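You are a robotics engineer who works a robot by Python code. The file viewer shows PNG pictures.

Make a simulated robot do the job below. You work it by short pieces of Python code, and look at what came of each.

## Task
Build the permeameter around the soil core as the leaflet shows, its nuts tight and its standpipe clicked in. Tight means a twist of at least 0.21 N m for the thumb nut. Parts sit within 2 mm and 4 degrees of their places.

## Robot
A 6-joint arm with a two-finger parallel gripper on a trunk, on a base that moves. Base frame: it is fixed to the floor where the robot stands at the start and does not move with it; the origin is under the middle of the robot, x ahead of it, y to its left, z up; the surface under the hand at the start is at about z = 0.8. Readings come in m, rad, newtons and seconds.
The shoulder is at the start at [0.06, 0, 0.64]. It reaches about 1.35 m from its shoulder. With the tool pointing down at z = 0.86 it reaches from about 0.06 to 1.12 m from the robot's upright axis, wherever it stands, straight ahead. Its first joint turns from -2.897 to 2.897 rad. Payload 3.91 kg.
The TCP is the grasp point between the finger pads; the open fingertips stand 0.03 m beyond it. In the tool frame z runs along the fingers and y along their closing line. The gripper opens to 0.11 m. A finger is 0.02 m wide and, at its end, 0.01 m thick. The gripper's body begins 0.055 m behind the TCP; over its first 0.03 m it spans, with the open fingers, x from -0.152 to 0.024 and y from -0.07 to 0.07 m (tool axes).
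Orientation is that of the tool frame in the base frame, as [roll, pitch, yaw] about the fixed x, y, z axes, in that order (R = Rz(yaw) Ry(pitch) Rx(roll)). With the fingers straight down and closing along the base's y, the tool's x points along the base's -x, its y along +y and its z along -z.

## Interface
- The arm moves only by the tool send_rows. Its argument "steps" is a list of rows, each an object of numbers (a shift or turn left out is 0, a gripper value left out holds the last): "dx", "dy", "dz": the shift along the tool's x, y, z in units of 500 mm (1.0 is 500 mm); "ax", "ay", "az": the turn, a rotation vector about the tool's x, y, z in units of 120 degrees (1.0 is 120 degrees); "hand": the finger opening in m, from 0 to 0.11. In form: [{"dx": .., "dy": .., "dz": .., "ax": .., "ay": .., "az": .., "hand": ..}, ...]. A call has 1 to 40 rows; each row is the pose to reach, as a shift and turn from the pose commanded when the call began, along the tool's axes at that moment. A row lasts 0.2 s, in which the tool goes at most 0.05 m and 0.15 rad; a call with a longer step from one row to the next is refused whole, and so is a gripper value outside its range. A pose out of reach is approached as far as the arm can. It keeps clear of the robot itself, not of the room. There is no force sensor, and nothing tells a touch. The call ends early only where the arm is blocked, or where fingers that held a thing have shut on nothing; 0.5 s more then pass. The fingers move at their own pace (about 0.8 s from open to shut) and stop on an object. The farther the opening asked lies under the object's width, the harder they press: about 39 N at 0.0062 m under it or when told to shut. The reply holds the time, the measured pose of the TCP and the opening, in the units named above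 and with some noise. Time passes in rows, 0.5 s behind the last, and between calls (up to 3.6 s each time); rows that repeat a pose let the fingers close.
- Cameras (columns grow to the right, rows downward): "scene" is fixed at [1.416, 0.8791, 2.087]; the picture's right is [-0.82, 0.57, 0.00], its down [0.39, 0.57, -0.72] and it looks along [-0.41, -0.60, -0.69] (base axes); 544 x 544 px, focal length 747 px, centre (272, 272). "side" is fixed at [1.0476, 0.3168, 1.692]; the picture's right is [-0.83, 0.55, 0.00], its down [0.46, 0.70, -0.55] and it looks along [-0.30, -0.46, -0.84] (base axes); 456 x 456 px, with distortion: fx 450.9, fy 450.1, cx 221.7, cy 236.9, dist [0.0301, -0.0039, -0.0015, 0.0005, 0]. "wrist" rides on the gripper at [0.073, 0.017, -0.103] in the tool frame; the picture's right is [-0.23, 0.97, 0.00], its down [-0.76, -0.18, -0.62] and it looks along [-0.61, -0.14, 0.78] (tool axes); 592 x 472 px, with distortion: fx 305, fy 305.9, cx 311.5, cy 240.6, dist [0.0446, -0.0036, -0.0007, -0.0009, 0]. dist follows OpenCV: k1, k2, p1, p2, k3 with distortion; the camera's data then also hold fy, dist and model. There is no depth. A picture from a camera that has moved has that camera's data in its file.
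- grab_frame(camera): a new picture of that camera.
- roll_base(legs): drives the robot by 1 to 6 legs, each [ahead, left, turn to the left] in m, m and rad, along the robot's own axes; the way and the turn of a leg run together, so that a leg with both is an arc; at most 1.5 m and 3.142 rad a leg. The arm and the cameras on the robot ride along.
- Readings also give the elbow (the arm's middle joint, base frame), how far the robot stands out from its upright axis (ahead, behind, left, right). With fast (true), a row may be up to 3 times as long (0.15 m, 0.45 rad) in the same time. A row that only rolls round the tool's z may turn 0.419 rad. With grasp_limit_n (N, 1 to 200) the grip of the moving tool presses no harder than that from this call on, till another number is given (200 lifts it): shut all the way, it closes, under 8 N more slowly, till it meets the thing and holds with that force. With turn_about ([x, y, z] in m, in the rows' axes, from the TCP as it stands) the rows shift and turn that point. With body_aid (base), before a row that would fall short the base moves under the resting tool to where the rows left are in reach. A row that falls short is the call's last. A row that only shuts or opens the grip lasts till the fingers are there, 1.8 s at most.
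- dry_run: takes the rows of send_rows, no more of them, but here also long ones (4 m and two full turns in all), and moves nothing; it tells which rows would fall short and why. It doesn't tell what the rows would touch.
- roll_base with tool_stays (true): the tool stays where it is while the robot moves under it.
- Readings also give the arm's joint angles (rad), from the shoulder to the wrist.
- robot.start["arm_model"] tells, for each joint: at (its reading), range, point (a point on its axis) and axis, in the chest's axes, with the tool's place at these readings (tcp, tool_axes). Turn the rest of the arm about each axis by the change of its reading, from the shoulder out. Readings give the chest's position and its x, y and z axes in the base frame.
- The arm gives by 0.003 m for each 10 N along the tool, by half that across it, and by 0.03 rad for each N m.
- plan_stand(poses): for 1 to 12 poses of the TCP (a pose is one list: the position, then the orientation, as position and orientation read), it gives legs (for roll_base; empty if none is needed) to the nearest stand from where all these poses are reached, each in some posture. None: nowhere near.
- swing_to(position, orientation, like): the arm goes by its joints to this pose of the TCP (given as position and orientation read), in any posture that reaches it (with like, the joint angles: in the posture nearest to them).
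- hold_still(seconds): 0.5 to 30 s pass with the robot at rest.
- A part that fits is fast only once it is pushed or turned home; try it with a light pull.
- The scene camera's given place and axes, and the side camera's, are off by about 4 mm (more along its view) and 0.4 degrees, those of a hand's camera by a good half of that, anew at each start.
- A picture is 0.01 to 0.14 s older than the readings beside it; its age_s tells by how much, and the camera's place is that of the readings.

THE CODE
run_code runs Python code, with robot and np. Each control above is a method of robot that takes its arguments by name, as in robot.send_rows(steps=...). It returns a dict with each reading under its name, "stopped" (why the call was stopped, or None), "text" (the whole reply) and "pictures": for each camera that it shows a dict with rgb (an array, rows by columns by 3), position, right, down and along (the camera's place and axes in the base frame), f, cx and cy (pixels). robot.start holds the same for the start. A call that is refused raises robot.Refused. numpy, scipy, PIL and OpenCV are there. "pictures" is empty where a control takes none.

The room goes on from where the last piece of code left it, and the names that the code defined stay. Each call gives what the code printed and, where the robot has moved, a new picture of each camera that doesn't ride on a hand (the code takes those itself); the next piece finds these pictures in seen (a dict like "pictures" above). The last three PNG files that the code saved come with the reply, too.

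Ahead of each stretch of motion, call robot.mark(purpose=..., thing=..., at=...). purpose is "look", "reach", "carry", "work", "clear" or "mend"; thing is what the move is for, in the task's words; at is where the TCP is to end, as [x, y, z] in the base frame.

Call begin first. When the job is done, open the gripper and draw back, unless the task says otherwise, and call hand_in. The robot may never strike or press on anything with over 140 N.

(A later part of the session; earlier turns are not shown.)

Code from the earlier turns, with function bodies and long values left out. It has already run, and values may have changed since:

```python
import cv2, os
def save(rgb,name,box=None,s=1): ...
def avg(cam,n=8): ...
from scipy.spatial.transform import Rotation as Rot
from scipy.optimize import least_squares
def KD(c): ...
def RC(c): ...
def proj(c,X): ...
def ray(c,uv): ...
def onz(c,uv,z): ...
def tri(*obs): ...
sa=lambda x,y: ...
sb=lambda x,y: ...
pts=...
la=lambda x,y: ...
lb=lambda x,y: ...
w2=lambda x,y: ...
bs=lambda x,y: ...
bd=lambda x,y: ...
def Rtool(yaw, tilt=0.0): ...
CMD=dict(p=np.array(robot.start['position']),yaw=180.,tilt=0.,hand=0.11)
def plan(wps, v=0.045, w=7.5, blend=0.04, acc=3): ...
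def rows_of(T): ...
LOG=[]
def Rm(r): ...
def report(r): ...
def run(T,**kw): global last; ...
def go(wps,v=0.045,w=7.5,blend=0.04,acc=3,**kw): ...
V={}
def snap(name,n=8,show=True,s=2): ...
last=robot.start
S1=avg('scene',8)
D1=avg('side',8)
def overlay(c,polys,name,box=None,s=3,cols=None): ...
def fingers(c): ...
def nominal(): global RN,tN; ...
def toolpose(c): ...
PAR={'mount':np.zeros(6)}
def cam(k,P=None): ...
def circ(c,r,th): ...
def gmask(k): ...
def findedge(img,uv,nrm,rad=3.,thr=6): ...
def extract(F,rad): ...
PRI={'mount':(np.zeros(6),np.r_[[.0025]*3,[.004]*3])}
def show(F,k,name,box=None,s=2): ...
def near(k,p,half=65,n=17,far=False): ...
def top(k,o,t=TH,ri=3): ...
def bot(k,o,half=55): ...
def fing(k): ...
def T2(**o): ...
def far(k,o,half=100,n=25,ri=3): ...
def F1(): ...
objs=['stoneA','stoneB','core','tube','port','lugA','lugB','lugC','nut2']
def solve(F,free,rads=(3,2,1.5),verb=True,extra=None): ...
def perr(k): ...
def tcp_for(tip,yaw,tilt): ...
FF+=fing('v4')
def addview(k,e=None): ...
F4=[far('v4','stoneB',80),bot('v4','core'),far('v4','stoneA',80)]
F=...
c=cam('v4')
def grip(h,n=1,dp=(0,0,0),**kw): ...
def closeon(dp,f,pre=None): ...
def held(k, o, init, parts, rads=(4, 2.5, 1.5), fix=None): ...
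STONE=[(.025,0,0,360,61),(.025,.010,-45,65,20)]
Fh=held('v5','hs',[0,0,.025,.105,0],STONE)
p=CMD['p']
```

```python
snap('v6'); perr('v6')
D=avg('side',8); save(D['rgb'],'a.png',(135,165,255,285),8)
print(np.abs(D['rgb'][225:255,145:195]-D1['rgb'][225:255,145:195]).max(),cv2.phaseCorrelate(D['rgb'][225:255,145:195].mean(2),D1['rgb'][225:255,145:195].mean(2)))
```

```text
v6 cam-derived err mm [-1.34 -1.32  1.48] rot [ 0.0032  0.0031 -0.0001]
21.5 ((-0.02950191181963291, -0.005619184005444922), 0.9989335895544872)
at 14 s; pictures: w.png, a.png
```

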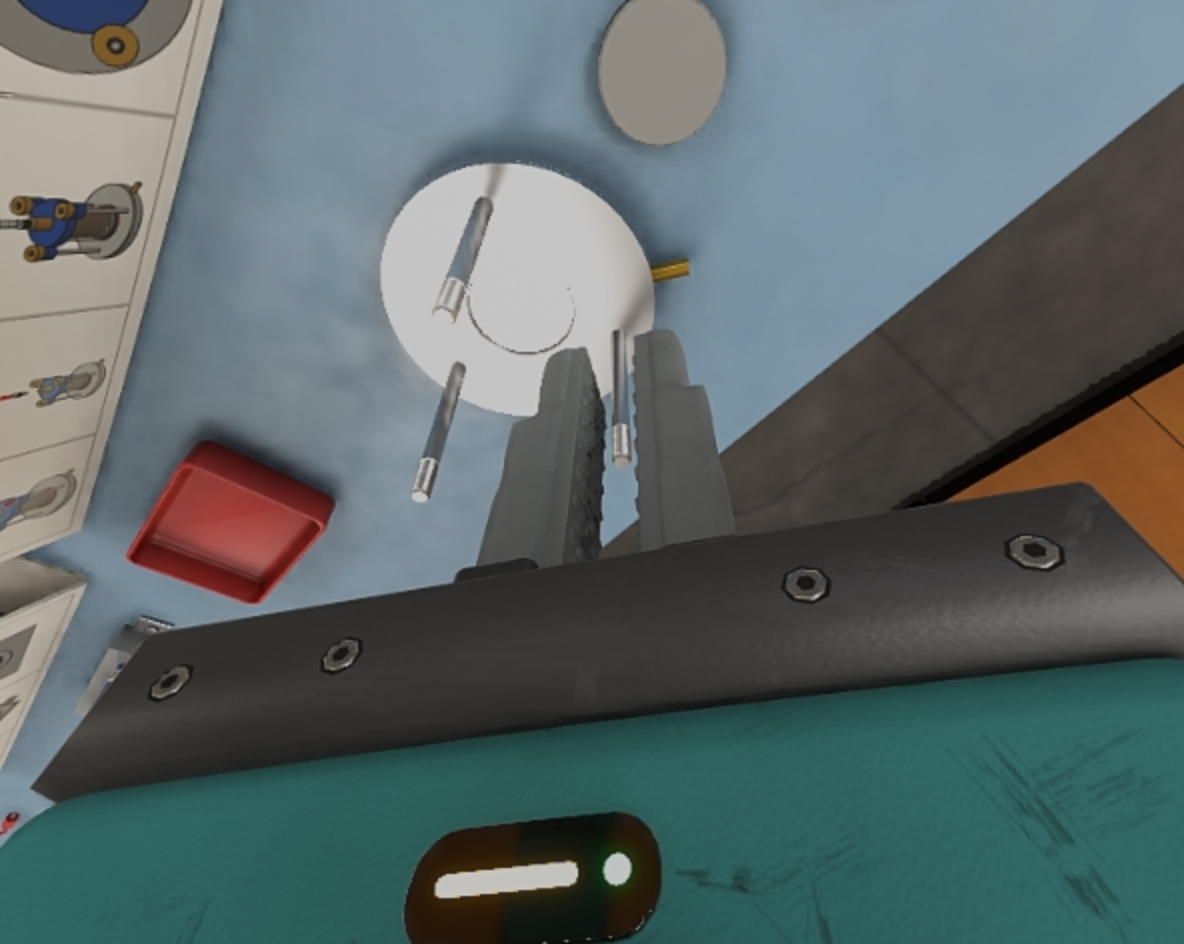

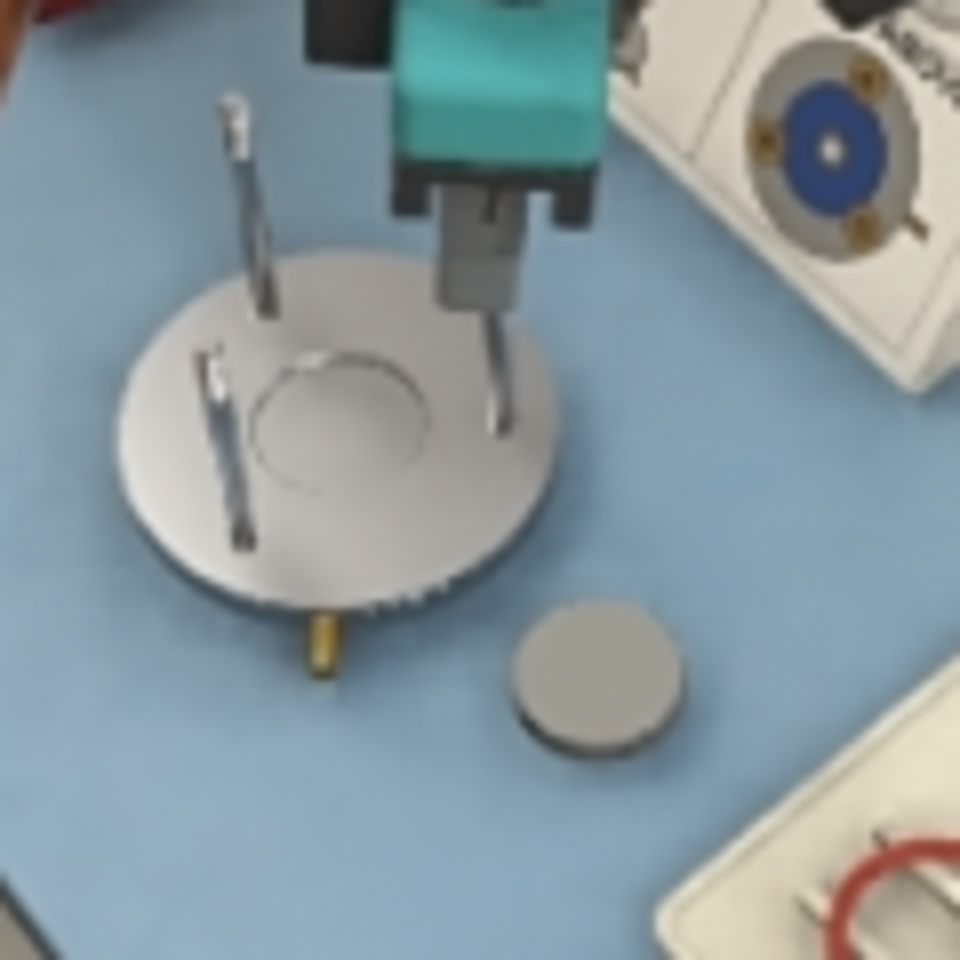

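```python
# the commanded pose was reset to the measured one
CMD.update(p=(np.array(last['position'])+toolpose(V['v6'])[0])/2)
V['v6']['width']=.009
addview('v6')
c=cam('v6')
print('stone',onz(c,w2(662,69),.8105))
for z in(.81,.815,.82): print(z,onz(c,[w2(484,205),w2(458,368),w2(619,335),w2(522,306)],z))
save(V['v6']['rgb'],'a.png',(180,70,360,260),7)
save(np.rot90(V['v6']['rgb'][0:280,0:110],-1),'b.png',s=5)
L=np.array([PAR[o][:2] for o in('lugA','lugB','lugC')]); print(L.mean(0),np.linalg.norm(L-L.mean(0),axis=1),np.degrees(np.arctan2(*(L-L.mean(0)).T[::-1])))
```

```text
stone [[ 0.7675 -0.1556  0.8105]]
0.81 [[ 0.7468 -0.2443  0.81  ]
 [ 0.7853 -0.3238  0.81  ]
 [ 0.8345 -0.2497  0.81  ]
 [ 0.7881 -0.2713  0.81  ]]
0.815 [[ 0.7463 -0.2423  0.815 ]
 [ 0.7841 -0.3204  0.815 ]
 [ 0.8324 -0.2476  0.815 ]
 [ 0.7868 -0.2688  0.815 ]]
0.82 [[ 0.7457 -0.2403  0.82  ]
 [ 0.7828 -0.3171  0.82  ]
 [ 0.8303 -0.2455  0.82  ]
 [ 0.7855 -0.2663  0.82  ]]
[ 0.594  -0.0218] [0.0498 0.0501 0.0498] [ -45.2336 -165.4565   74.3185]
at 14 s; pictures: a.png, b.png
```

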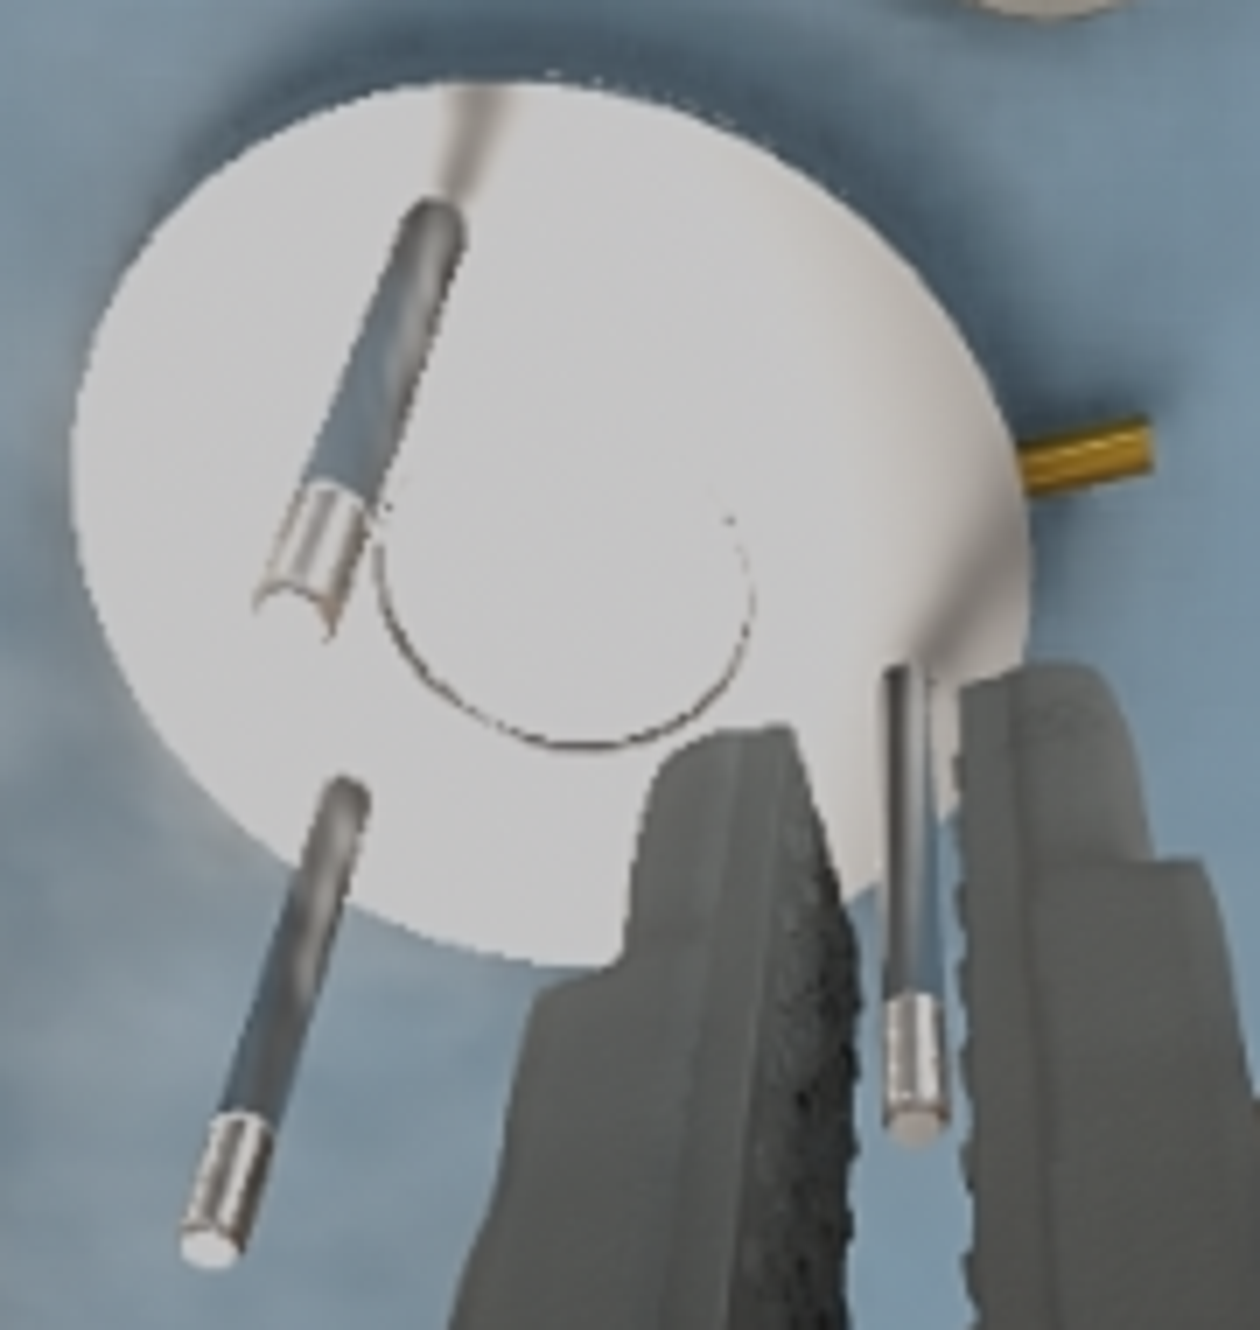

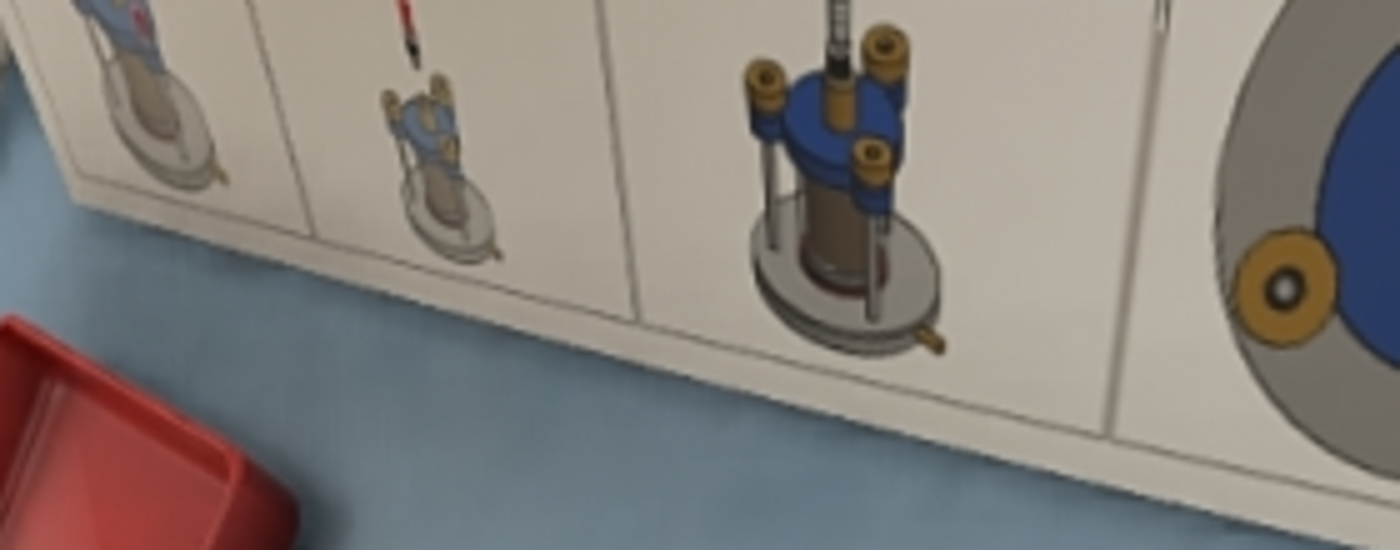

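```python
V['S1']=dict(S1,name='scene'); V['D1']=dict(D1,name='side'); V['D2']=dict(D,name='side')
def nominal():
    global tN,RN
    W=[c for c in V.values() if 'tcp' in c]
    tN=np.mean([c['Rt'].T@(c['position']-c['tcp']) for c in W],0)
    RN=Rot.from_matrix([RC(c)@c['Rt'] for c in W]).mean().as_matrix()
for n,k,f,i in(('scene','S1',sa,0),('side','D1',sb,1)):
    PAR[n]=np.zeros(6); PRI[n]=(np.zeros(6),np.r_[[.005]*3,[.007]*3])
    ks=[('port','capport'),('lugA',)*2,('lugB',)*2,('lugC',)*2,('nut2',)*2,('stoneA',)*2,('stoneB',)*2,('core',)*2,('tube',)*2]
    def r(x):
        c=cam(k,dict(PAR,**{n:x})); return np.r_[np.concatenate([proj(c,PAR[a][:3])[0]-f(*pts[b][i]) for a,b in ks])/.3,x/PRI[n][1]]
    s=least_squares(r,np.zeros(6)); PAR[n]=s.x; print(n,s.x,(s.fun[:-6]*.3).round(1))
# base: x,y,z,R,phi/20,rod r,rod height,recess r
PAR['base']=np.array([.7868,-.2688,.815,.0625,np.radians(146.6)/20,.004,.092,.026])
def rodc(P,i):
    b=P['base']; a=b[4]*20+i*2*np.pi/3; return np.array([b[0]+.05*np.cos(a),b[1]+.05*np.sin(a),b[2]])
def rods(k,ids=(0,1,2),t0=.03,t1=.75,tops=True):
    out=[]
    for i in ids:
        for sg in(-1,1):
            def fn(P,c,t,i=i,sg=sg):
                p=rodc(P,i); d=c['position']-p; a=np.arctan2(d[1],d[0])+sg*np.arccos(P['base'][5]/np.hypot(d[0],d[1]))
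                return p+P['base'][5]*np.array([np.cos(a),np.sin(a),0])+np.outer(t*.092,[0,0,1])
            out.append((k,fn,np.linspace(t0,t1,12),True))
        if tops: out.append((k,lambda P,c,t,i=i:circ(rodc(P,i)+[0,0,P['base'][6]],.0032,t),near(k,rodc(PAR,i),50,5,True),True))
    return out
PAR['stoneB2']=np.array([.7675,-.1556,.8105,.025,.01]); PRI['stoneB2']=(PAR['stoneB2'].copy(),np.array([.02,.02,.02,.0001,.0001]))
FB=[top('v6','base',np.linspace(0,2*np.pi,81)),far('v6','base',70,25,7),top('D1','base'),top('S1','base'),top('v6','stoneB2'),far('D2','stoneB2',80)]+rods('v6')
solve(FB,['base','stoneB2'],(5,3,2,1.5))
show(FB,'v6','a.png',(180,0,380,260),5); show(FB+rods('D1'),'D1','b.png',(135,165,255,285),8)
print(np.degrees(PAR['base'][4]*20))
```

```text
scene [ 0.0055  0.0006 -0.0014 -0.0092 -0.0012 -0.0032] [ 0.1 -0.   0.2 -0.2  0.  -0.1 -0.2 -0.1 -0.   0.1  0.2 -0.3 -0.2 -0.1  0.   0.2 -0.2  0.5]
side [ 0.0017 -0.0025  0.0024 -0.0002  0.0014 -0.0022] [ 0.1 -0.   0.3  0.3 -0.3  0.1 -0.1 -0.3  0.1  0.1  0.2  0.1 -0.1  0.3 -0.1 -0.4 -0.2 -0. ]
base [ 788.17 -271.17  813.27   66.05  127.48    3.86   90.64   24.44] +- [0.08 0.2  0.37 0.1  0.09 0.07 0.44 0.21]
stoneB2 [ 769.05 -156.7   806.41   24.94   10.  ] +- [0.18 0.14 0.71 0.08 0.1 ]
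{'v6': (186, 0.19), 'D1': (49, 0.17), 'S1': (49, 0.22), 'D2': (25, 0.22)}
146.0813282746431
at 14 s; pictures: a.png, b.png
```

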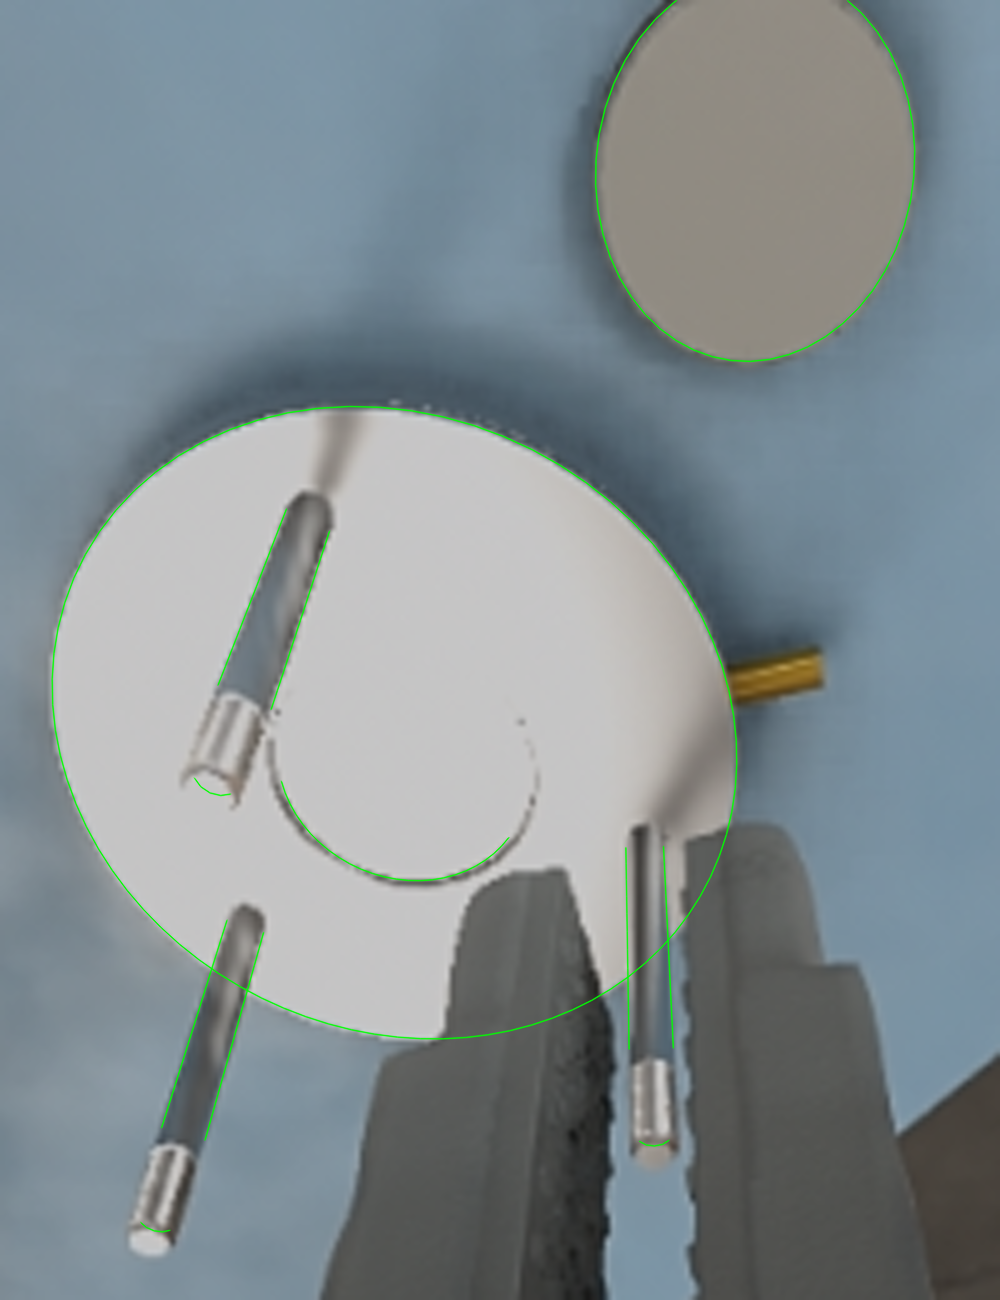

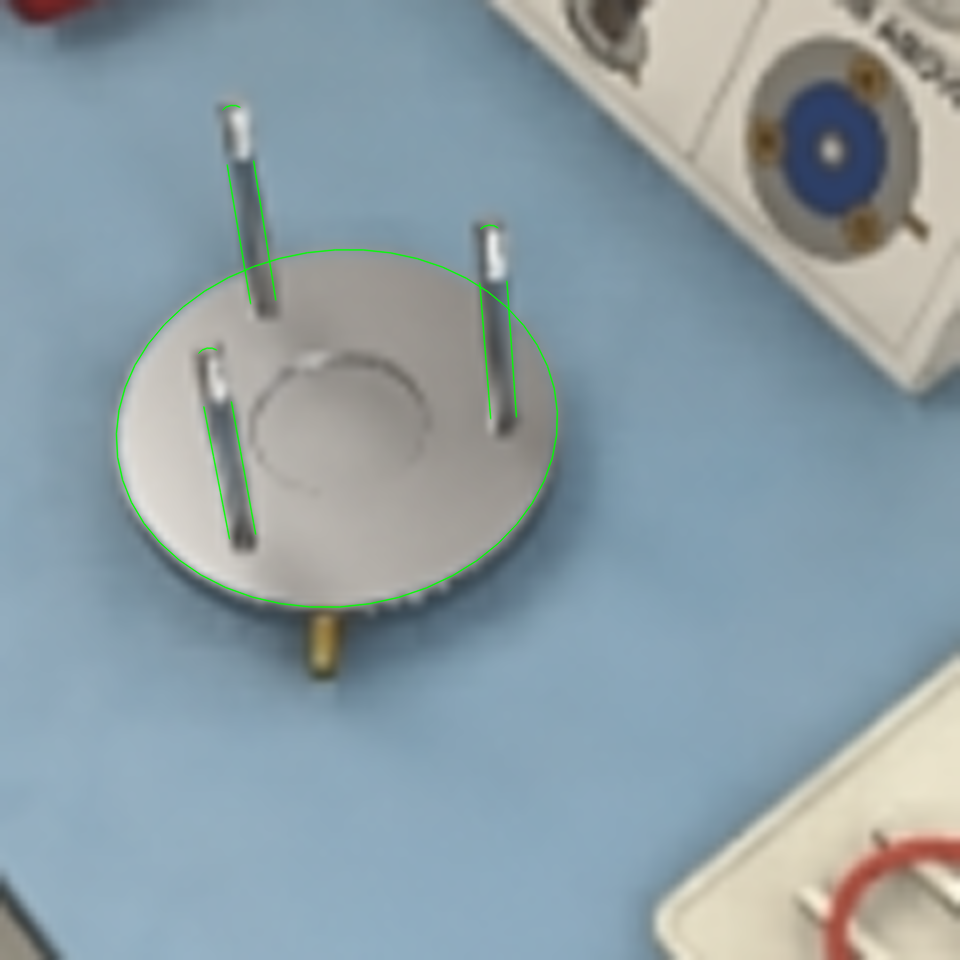

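```python
PAR['base'][6]=.094
c=cam('v5'); out=[]
for sg in(-1,1):
    y=sg*c['width']/2
    P_=np.array([[.0095,y,-.04],[.0095,y,.03],[-.0095,y,.03],[-.0095,y,-.04]])
    out.append(proj(c,c['tp']+P_@c['tR'].T))
overlay(c,out,'a.png',(200,130,420,300),6)
print([ (l[1]['time_s'],l[1]['width']) for l in LOG])
```

```text
[(3.8, 0.0899), (5.4, 0.0805), (6.9, 0.0729), (8.2, 0.0729), (9.7, 0.0485), (13.1, 0.0256)]
at 14 s; pictures: a.png
```

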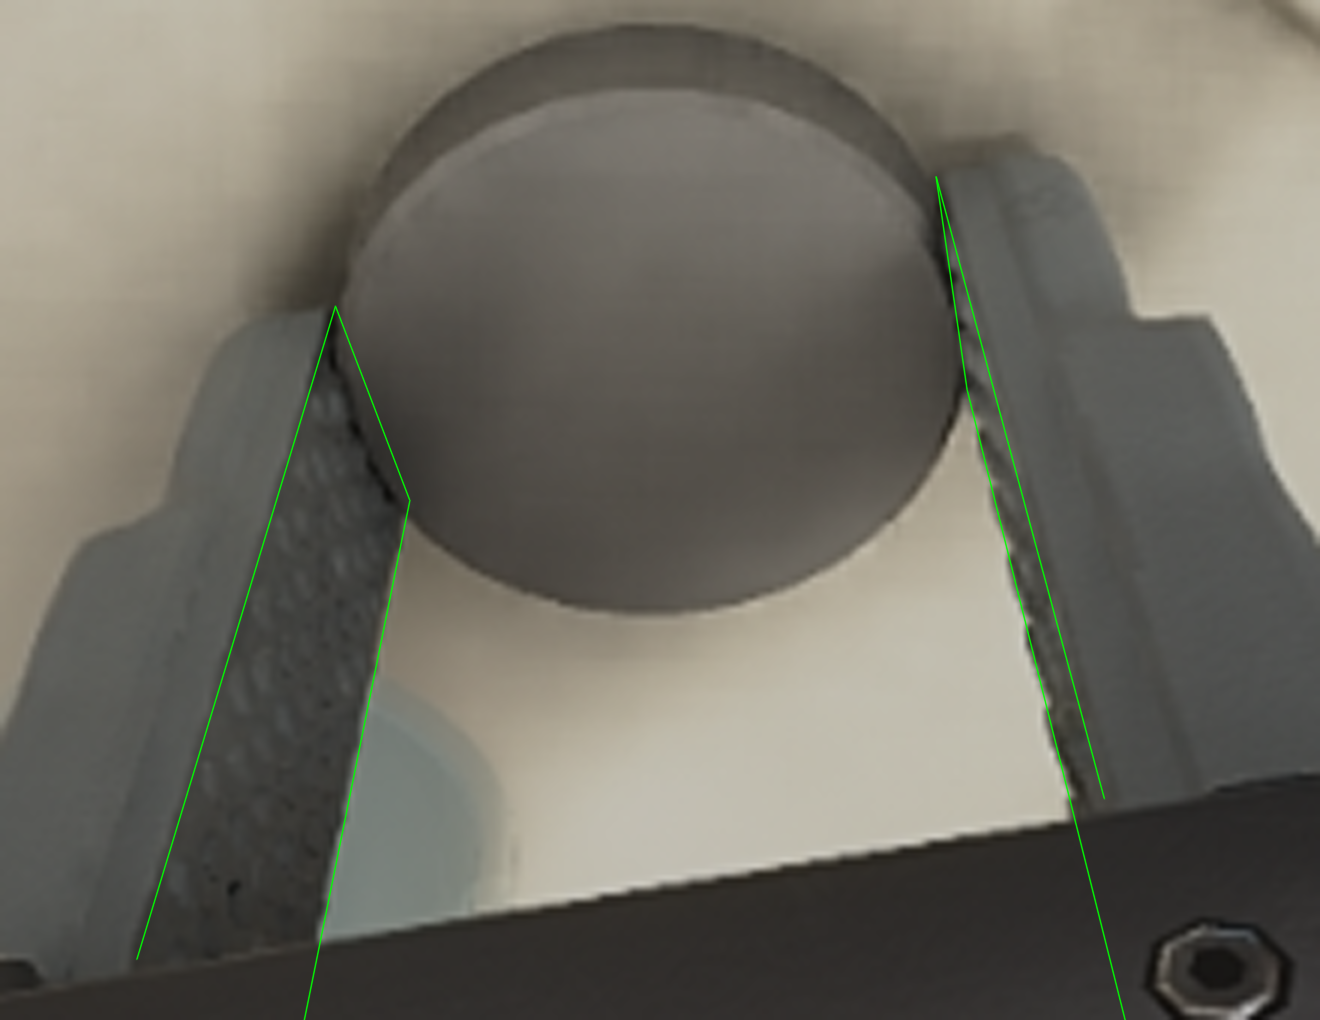

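```python
OFF={'r':np.zeros(3)}
def rows_of(T):
    R0=Rot.from_rotvec(OFF['r']).as_matrix()@Rtool(CMD['yaw'],CMD['tilt']); out=[]
    for q in T:
        d=R0.T@(q[:3]-CMD['p'])/0.5; r=Rot.from_matrix(R0.T@Rtool(q[3],q[4])).as_rotvec()/np.radians(120)
        out.append(dict(dx=float(d[0]),dy=float(d[1]),dz=float(d[2]),ax=float(r[0]),ay=float(r[1]),az=float(r[2]),hand=float(np.clip(q[5],0,.11))))
    return out
def run(T,**kw):
    global last
    for i in range(0,len(T),40):
        t=T[i:i+40]; r=robot.send_rows(steps=rows_of(t),**kw); q=t[-1]; OFF['r']=np.zeros(3)
        CMD.update(p=q[:3].copy(),yaw=q[3],tilt=q[4],hand=q[5]); last=r; LOG.append((dict(CMD),{k:v for k,v in r.items() if k!='pictures'})); report(r)
        if r['stopped']: print(r['text']); raise RuntimeError('stopped')
    return r
OFF['r']=np.array([0.0005,.003,0]); CMD['hand']=.03
g=tcp_for([.769,-.1567,.800],152,6)
robot.mark(purpose='mend',thing='lower porous stone',at=g.tolist())
go([(g+[0,0,.12],151,6,.07),(g+[0,0,.028],152,6,.07)],v=.04,blend=.04)
snap('v7'); perr('v7'); addview('v7')
FB+=[top('v7','stoneB2'),bot('v7','stoneB2'),top('v7','base',np.linspace(0,2*np.pi,81))]+rods('v7',(0,),tops=False)
show(FB,'v7','w.png',(0,0,592,330),2.5)
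```

```text
t 16.3 pos [0.7675, -0.1544, 0.8563] err mm [ 1.3  0.8 -1.5] rot err [ 0.0039 -0.0024 -0.0034] w 0.0708 q [0.209, 0.211, 0.0, 1.71, -0.028, 1.115, 0.295] stopped None
v7 cam-derived err mm [ 1.05  0.51 -0.77] rot [ 0.0042 -0.002  -0.0039]
at 16 s; pictures: scene, side, w.png
```

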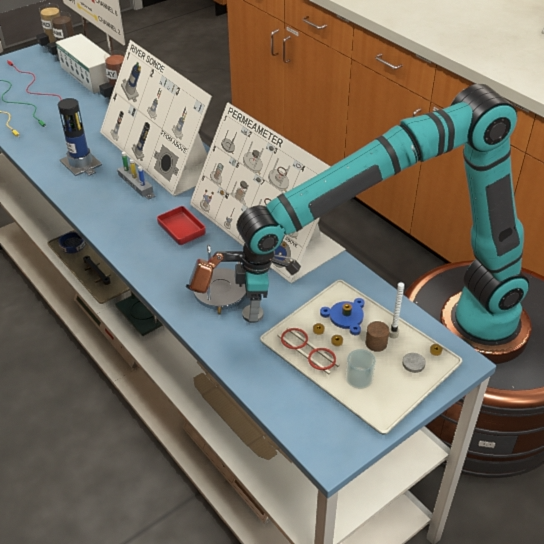

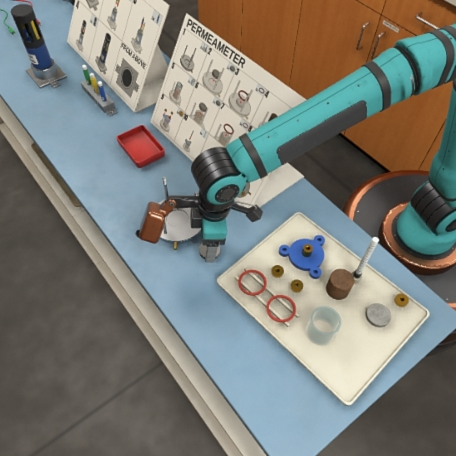

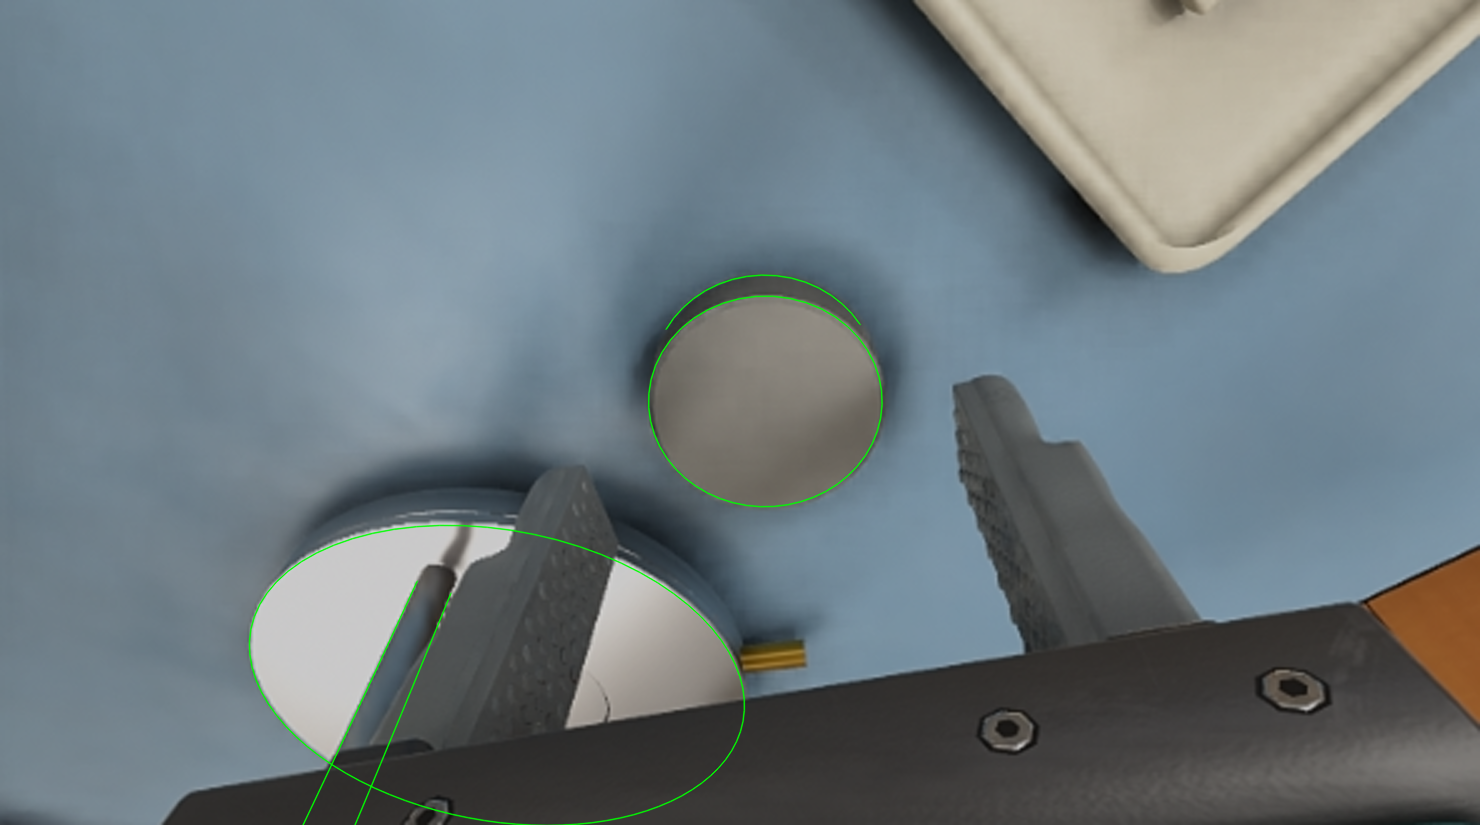

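```python
FB=[f for f in FB]
solve(FB,['base','stoneB2','e_v6','e_v7'])
def terr(k):
    c=cam(k); C=c['cmd']; R=Rtool(C['yaw'],C['tilt'])
    e=c['tp']+.03*c['tR'][:,2]-(C['p']+.03*R[:,2]); print(k,'tip err mm',(e*1e3).round(2),'rot',Rot.from_matrix(c['tR']@R.T).as_rotvec().round(4)); return e
e=terr('v7')
g=tcp_for(PAR['stoneB2'][:3]-[0,0,.0086],152,6)-e
T=plan([(g,None,None,.064)],v=.02); q=T[-1].copy(); q[5]=0
run(np.r_[T,[T[-1]],[q]],grasp_limit_n=10)
snap('v8',show=False); Fh=held('v8','hs',[0,0,.0215,.105,0],STONE)
show(Fh,'v8','w.png',(180,100,450,300),4)
```

```text
base [ 787.99 -270.68  812.9    66.1   127.42    3.87   90.57   24.31] +- [0.27 0.46 0.59 0.12 0.11 0.07 0.51 0.22]
stoneB2 [ 768.54 -155.9   808.38   24.89    9.98] +- [0.32 0.36 0.65 0.07 0.09]
e_v6 [-0.07  0.3  -0.26  1.64  0.13 -1.43] +- [0.38 0.43 0.53 1.61 1.49 1.59]
e_v7 [ 0.02 -0.12 -0.01 -0.64  0.87  0.54] +- [0.38 0.35 0.49 1.55 1.8  1.63]
{'v6': (187, 0.17), 'D1': (48, 0.09), 'S1': (48, 0.1), 'D2': (25, 0.12), 'v7': (104, 0.11)}
v7 tip err mm [ 1.1   0.48 -0.78] rot [ 0.0036 -0.0011 -0.0034]
t 18.7 pos [0.7644, -0.1534, 0.8312] err mm [-0.3  1.5  0.8] rot err [-0.0025 -0.0013 -0.0041] w 0.049 q [0.206, 0.22, 0.0, 1.751, -0.033, 1.066, 0.3] stopped None
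hs [ -2.53  -0.28  22.84 106.47  -1.48] +- [0.17 0.07 0.36 5.86 6.56]
{'v8': (64, 0.1)}
at 19 s; pictures: scene, side, w.png
```

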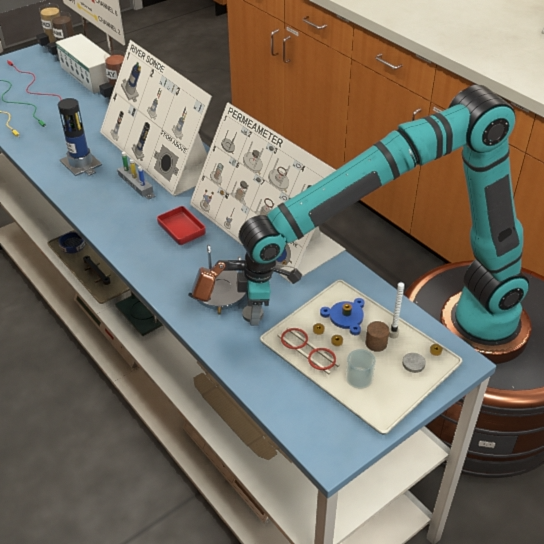

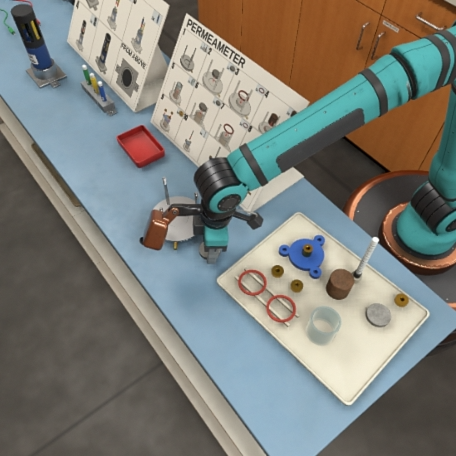

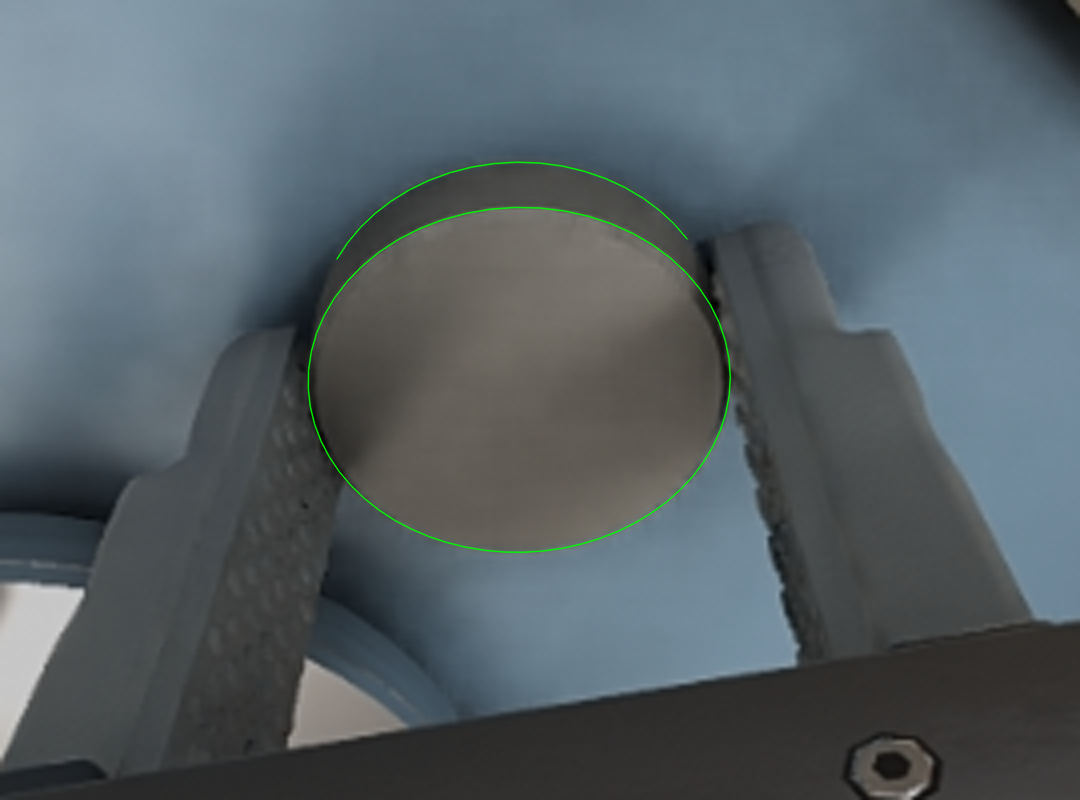

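```python
robot.mark(purpose='carry',thing='lower porous stone',at=[0.785,-0.269,0.845])
go([(CMD['p']+[0.012,-0.012,.036],149)],v=.025,acc=2)
snap('v9',show=False); Fh=held('v9','hs',PAR['hs'],STONE)
show(Fh,'v9','w.png',(0,0,592,330),2.5)
```

```text
t 19.7 pos [0.7778, -0.1645, 0.8666] err mm [1.1 2.4 0.2] rot err [0.0012 0.0013 0.0015] w 0.049 q [0.218, 0.229, 0.0, 1.67, -0.035, 1.141, 0.333] stopped None
hs [ -2.57  -0.25  22.91 105.11  -2.98] +- [0.15 0.08 0.32 5.65 6.01]
{'v9': (63, 0.09)}
at 20 s; pictures: scene, side, w.png
```

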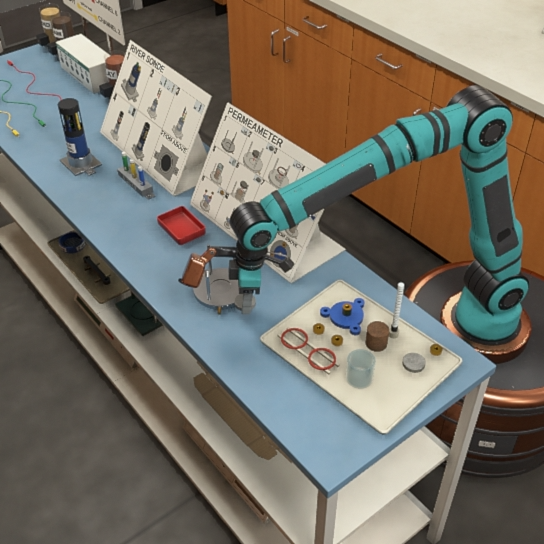

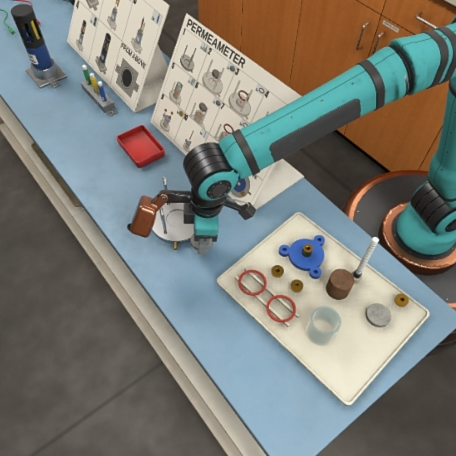

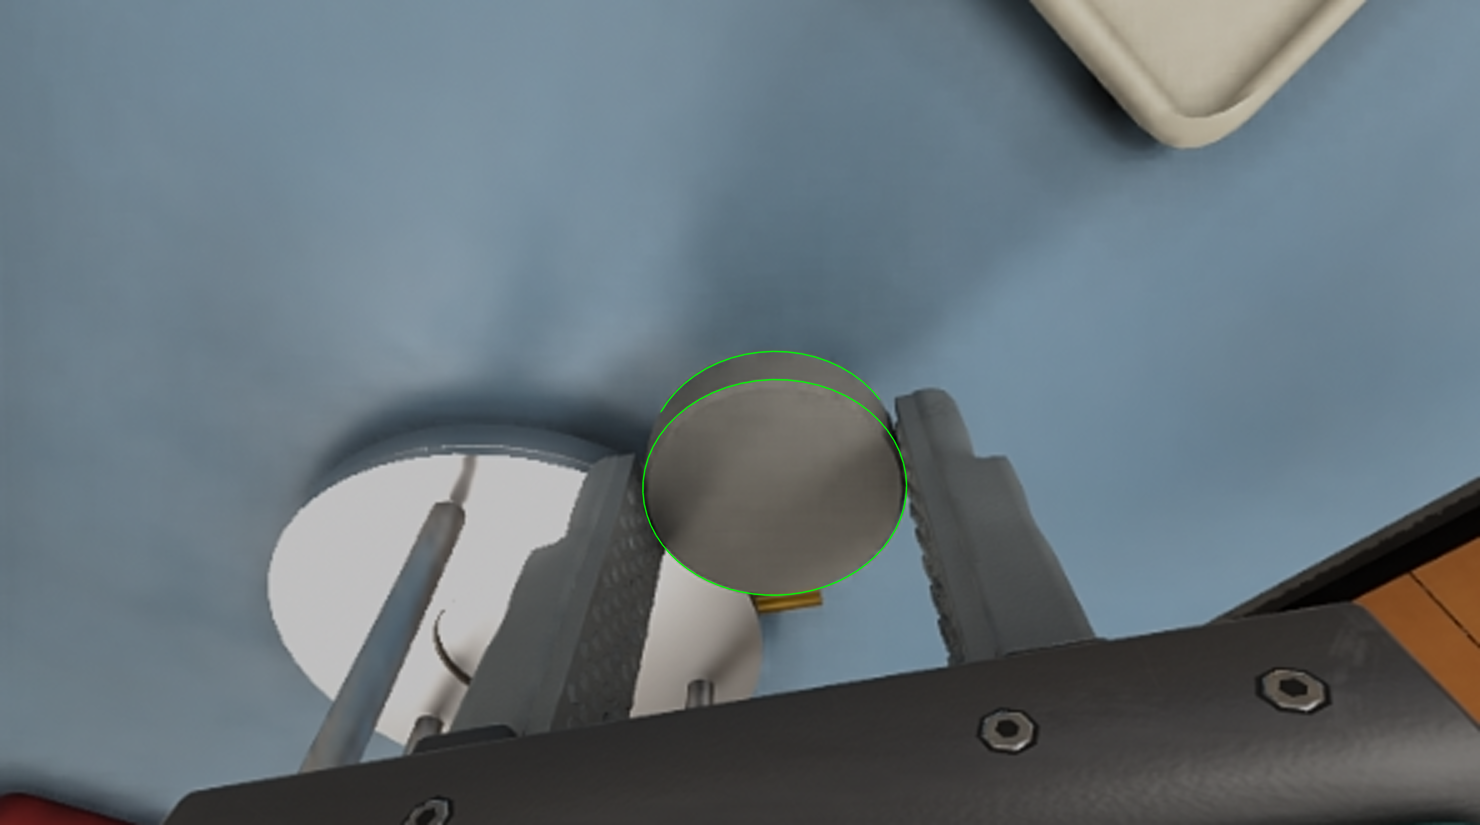

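```python
AM=robot.start['arm_model']; CH=np.array([0.062,-0.001,0.6392])
def fk(q):
    P_=np.array(AM['point']+[AM['tcp']]); A=np.array(AM['axis']); R=np.array(AM['tool_axes']).T
    for i in range(7):
        if i==2: continue
        M=Rot.from_rotvec(A[i]*(q[i]-AM['at'][i])).as_matrix(); P_[i+1:]=(P_[i+1:]-P_[i])@M.T+P_[i]; A[i+1:]=A[i+1:]@M.T; R=M@R
    return P_+CH,R
def ik(p,yaw,tilt):
    def r(q):
        P_,R=fk(q); return np.r_[P_[-1]-p,Rot.from_matrix(R@Rtool(yaw,tilt).T).as_rotvec(),q[2]]
    return least_squares(r,np.array(last['joint angles'])).x
def leafclear(p,yaw,tilt):
    q=ik(np.array(p),yaw,tilt); P_,_=fk(q); a=P_[4]+np.linspace(0,1,100)[:,None]*(P_[5]-P_[4])
    b=np.array([.484,-.2,1.06])+np.linspace(0,1,100)[:,None]*np.array([.044,-.42,0])
    return q.round(2),np.linalg.norm(a[:,None]-b[None],axis=2).min().round(3)
print(leafclear([.785,-.269,.843],146,6)); print(leafclear([.785,-.321,.92],146,0))
addview('v9'); FB+=[top('v9','base',np.radians(np.linspace(115,270,40)))]+rods('v9',(0,),tops=False)
solve(FB,['base','stoneB2','e_v6','e_v7','e_v9']); terr('v9')
def hold_tcp(obj_top,o,yaw,tilt): return np.array(obj_top,float)-Rtool(yaw,tilt)@PAR[o][:3]
Bc=PAR['base'][:3].copy(); xd=Rtool(146)[:,0]; yd=Rtool(146)[:,1]
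go([(hold_tcp(Bc+.016*xd+.062*yd+[0,0,.034],'hs',146,6),146),(hold_tcp(Bc+.014*xd+.03*yd+[0,0,.034],'hs',146,6),),(hold_tcp(Bc+[0,0,.027],'hs',146,6),)],v=.02,blend=.015)
snap('v10',show=False); addview('v10'); Fh=held('v10','hs',PAR['hs'],STONE)
Fk=[top('v10','base',np.linspace(0,2*np.pi,81))]+rods('v10',tops=False)
show(Fh+Fk,'v10','w.png',(100,0,520,330),3.5)
```

```text
(array([ 0.35,  0.31,  0.  ,  1.62, -0.03,  1.12,  0.26]), np.float64(0.096))
(array([ 0.42,  0.35, -0.  ,  1.41,  0.  ,  1.38,  0.18]), np.float64(0.125))
base [ 788.15 -270.52  813.16   66.    127.44    3.9    90.45   24.29] +- [0.25 0.42 0.53 0.12 0.11 0.05 0.51 0.22]
stoneB2 [ 768.68 -155.91  808.57   24.87    9.98] +- [0.3  0.33 0.61 0.07 0.09]
e_v6 [ 0.07  0.25 -0.35  1.76 -0.27 -1.  ] +- [0.36 0.41 0.51 1.61 1.48 1.55]
e_v7 [ 0.21 -0.18  0.07 -0.6   0.74  1.06] +- [0.35 0.32 0.46 1.55 1.81 1.61]
e_v9 [-0.96  0.81 -0.18 -0.22  1.04 -1.27] +- [0.35 0.42 0.52 1.69 1.59 1.84]
{'v6': (187, 0.18), 'D1': (48, 0.1), 'S1': (48, 0.1), 'D2': (25, 0.09), 'v7': (104, 0.12), 'v9': (57, 0.11)}
v9 tip err mm [0.79 1.32 0.39] rot [0.0024 0.0016 0.0053]
t 21.7 pos [0.7835, -0.2671, 0.8633] err mm [-0.7  0.4  0.6] rot err [ 0.0022 -0.0031  0.0002] w 0.049 q [0.347, 0.284, 0.0, 1.6, -0.026, 1.148, 0.258] stopped None
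hs [ -2.57  -0.23  22.95 105.88  -2.39] +- [0.2  0.08 0.39 6.14 6.64]
{'v10': (57, 0.08)}
at 22 s; pictures: scene, side, w.png
```

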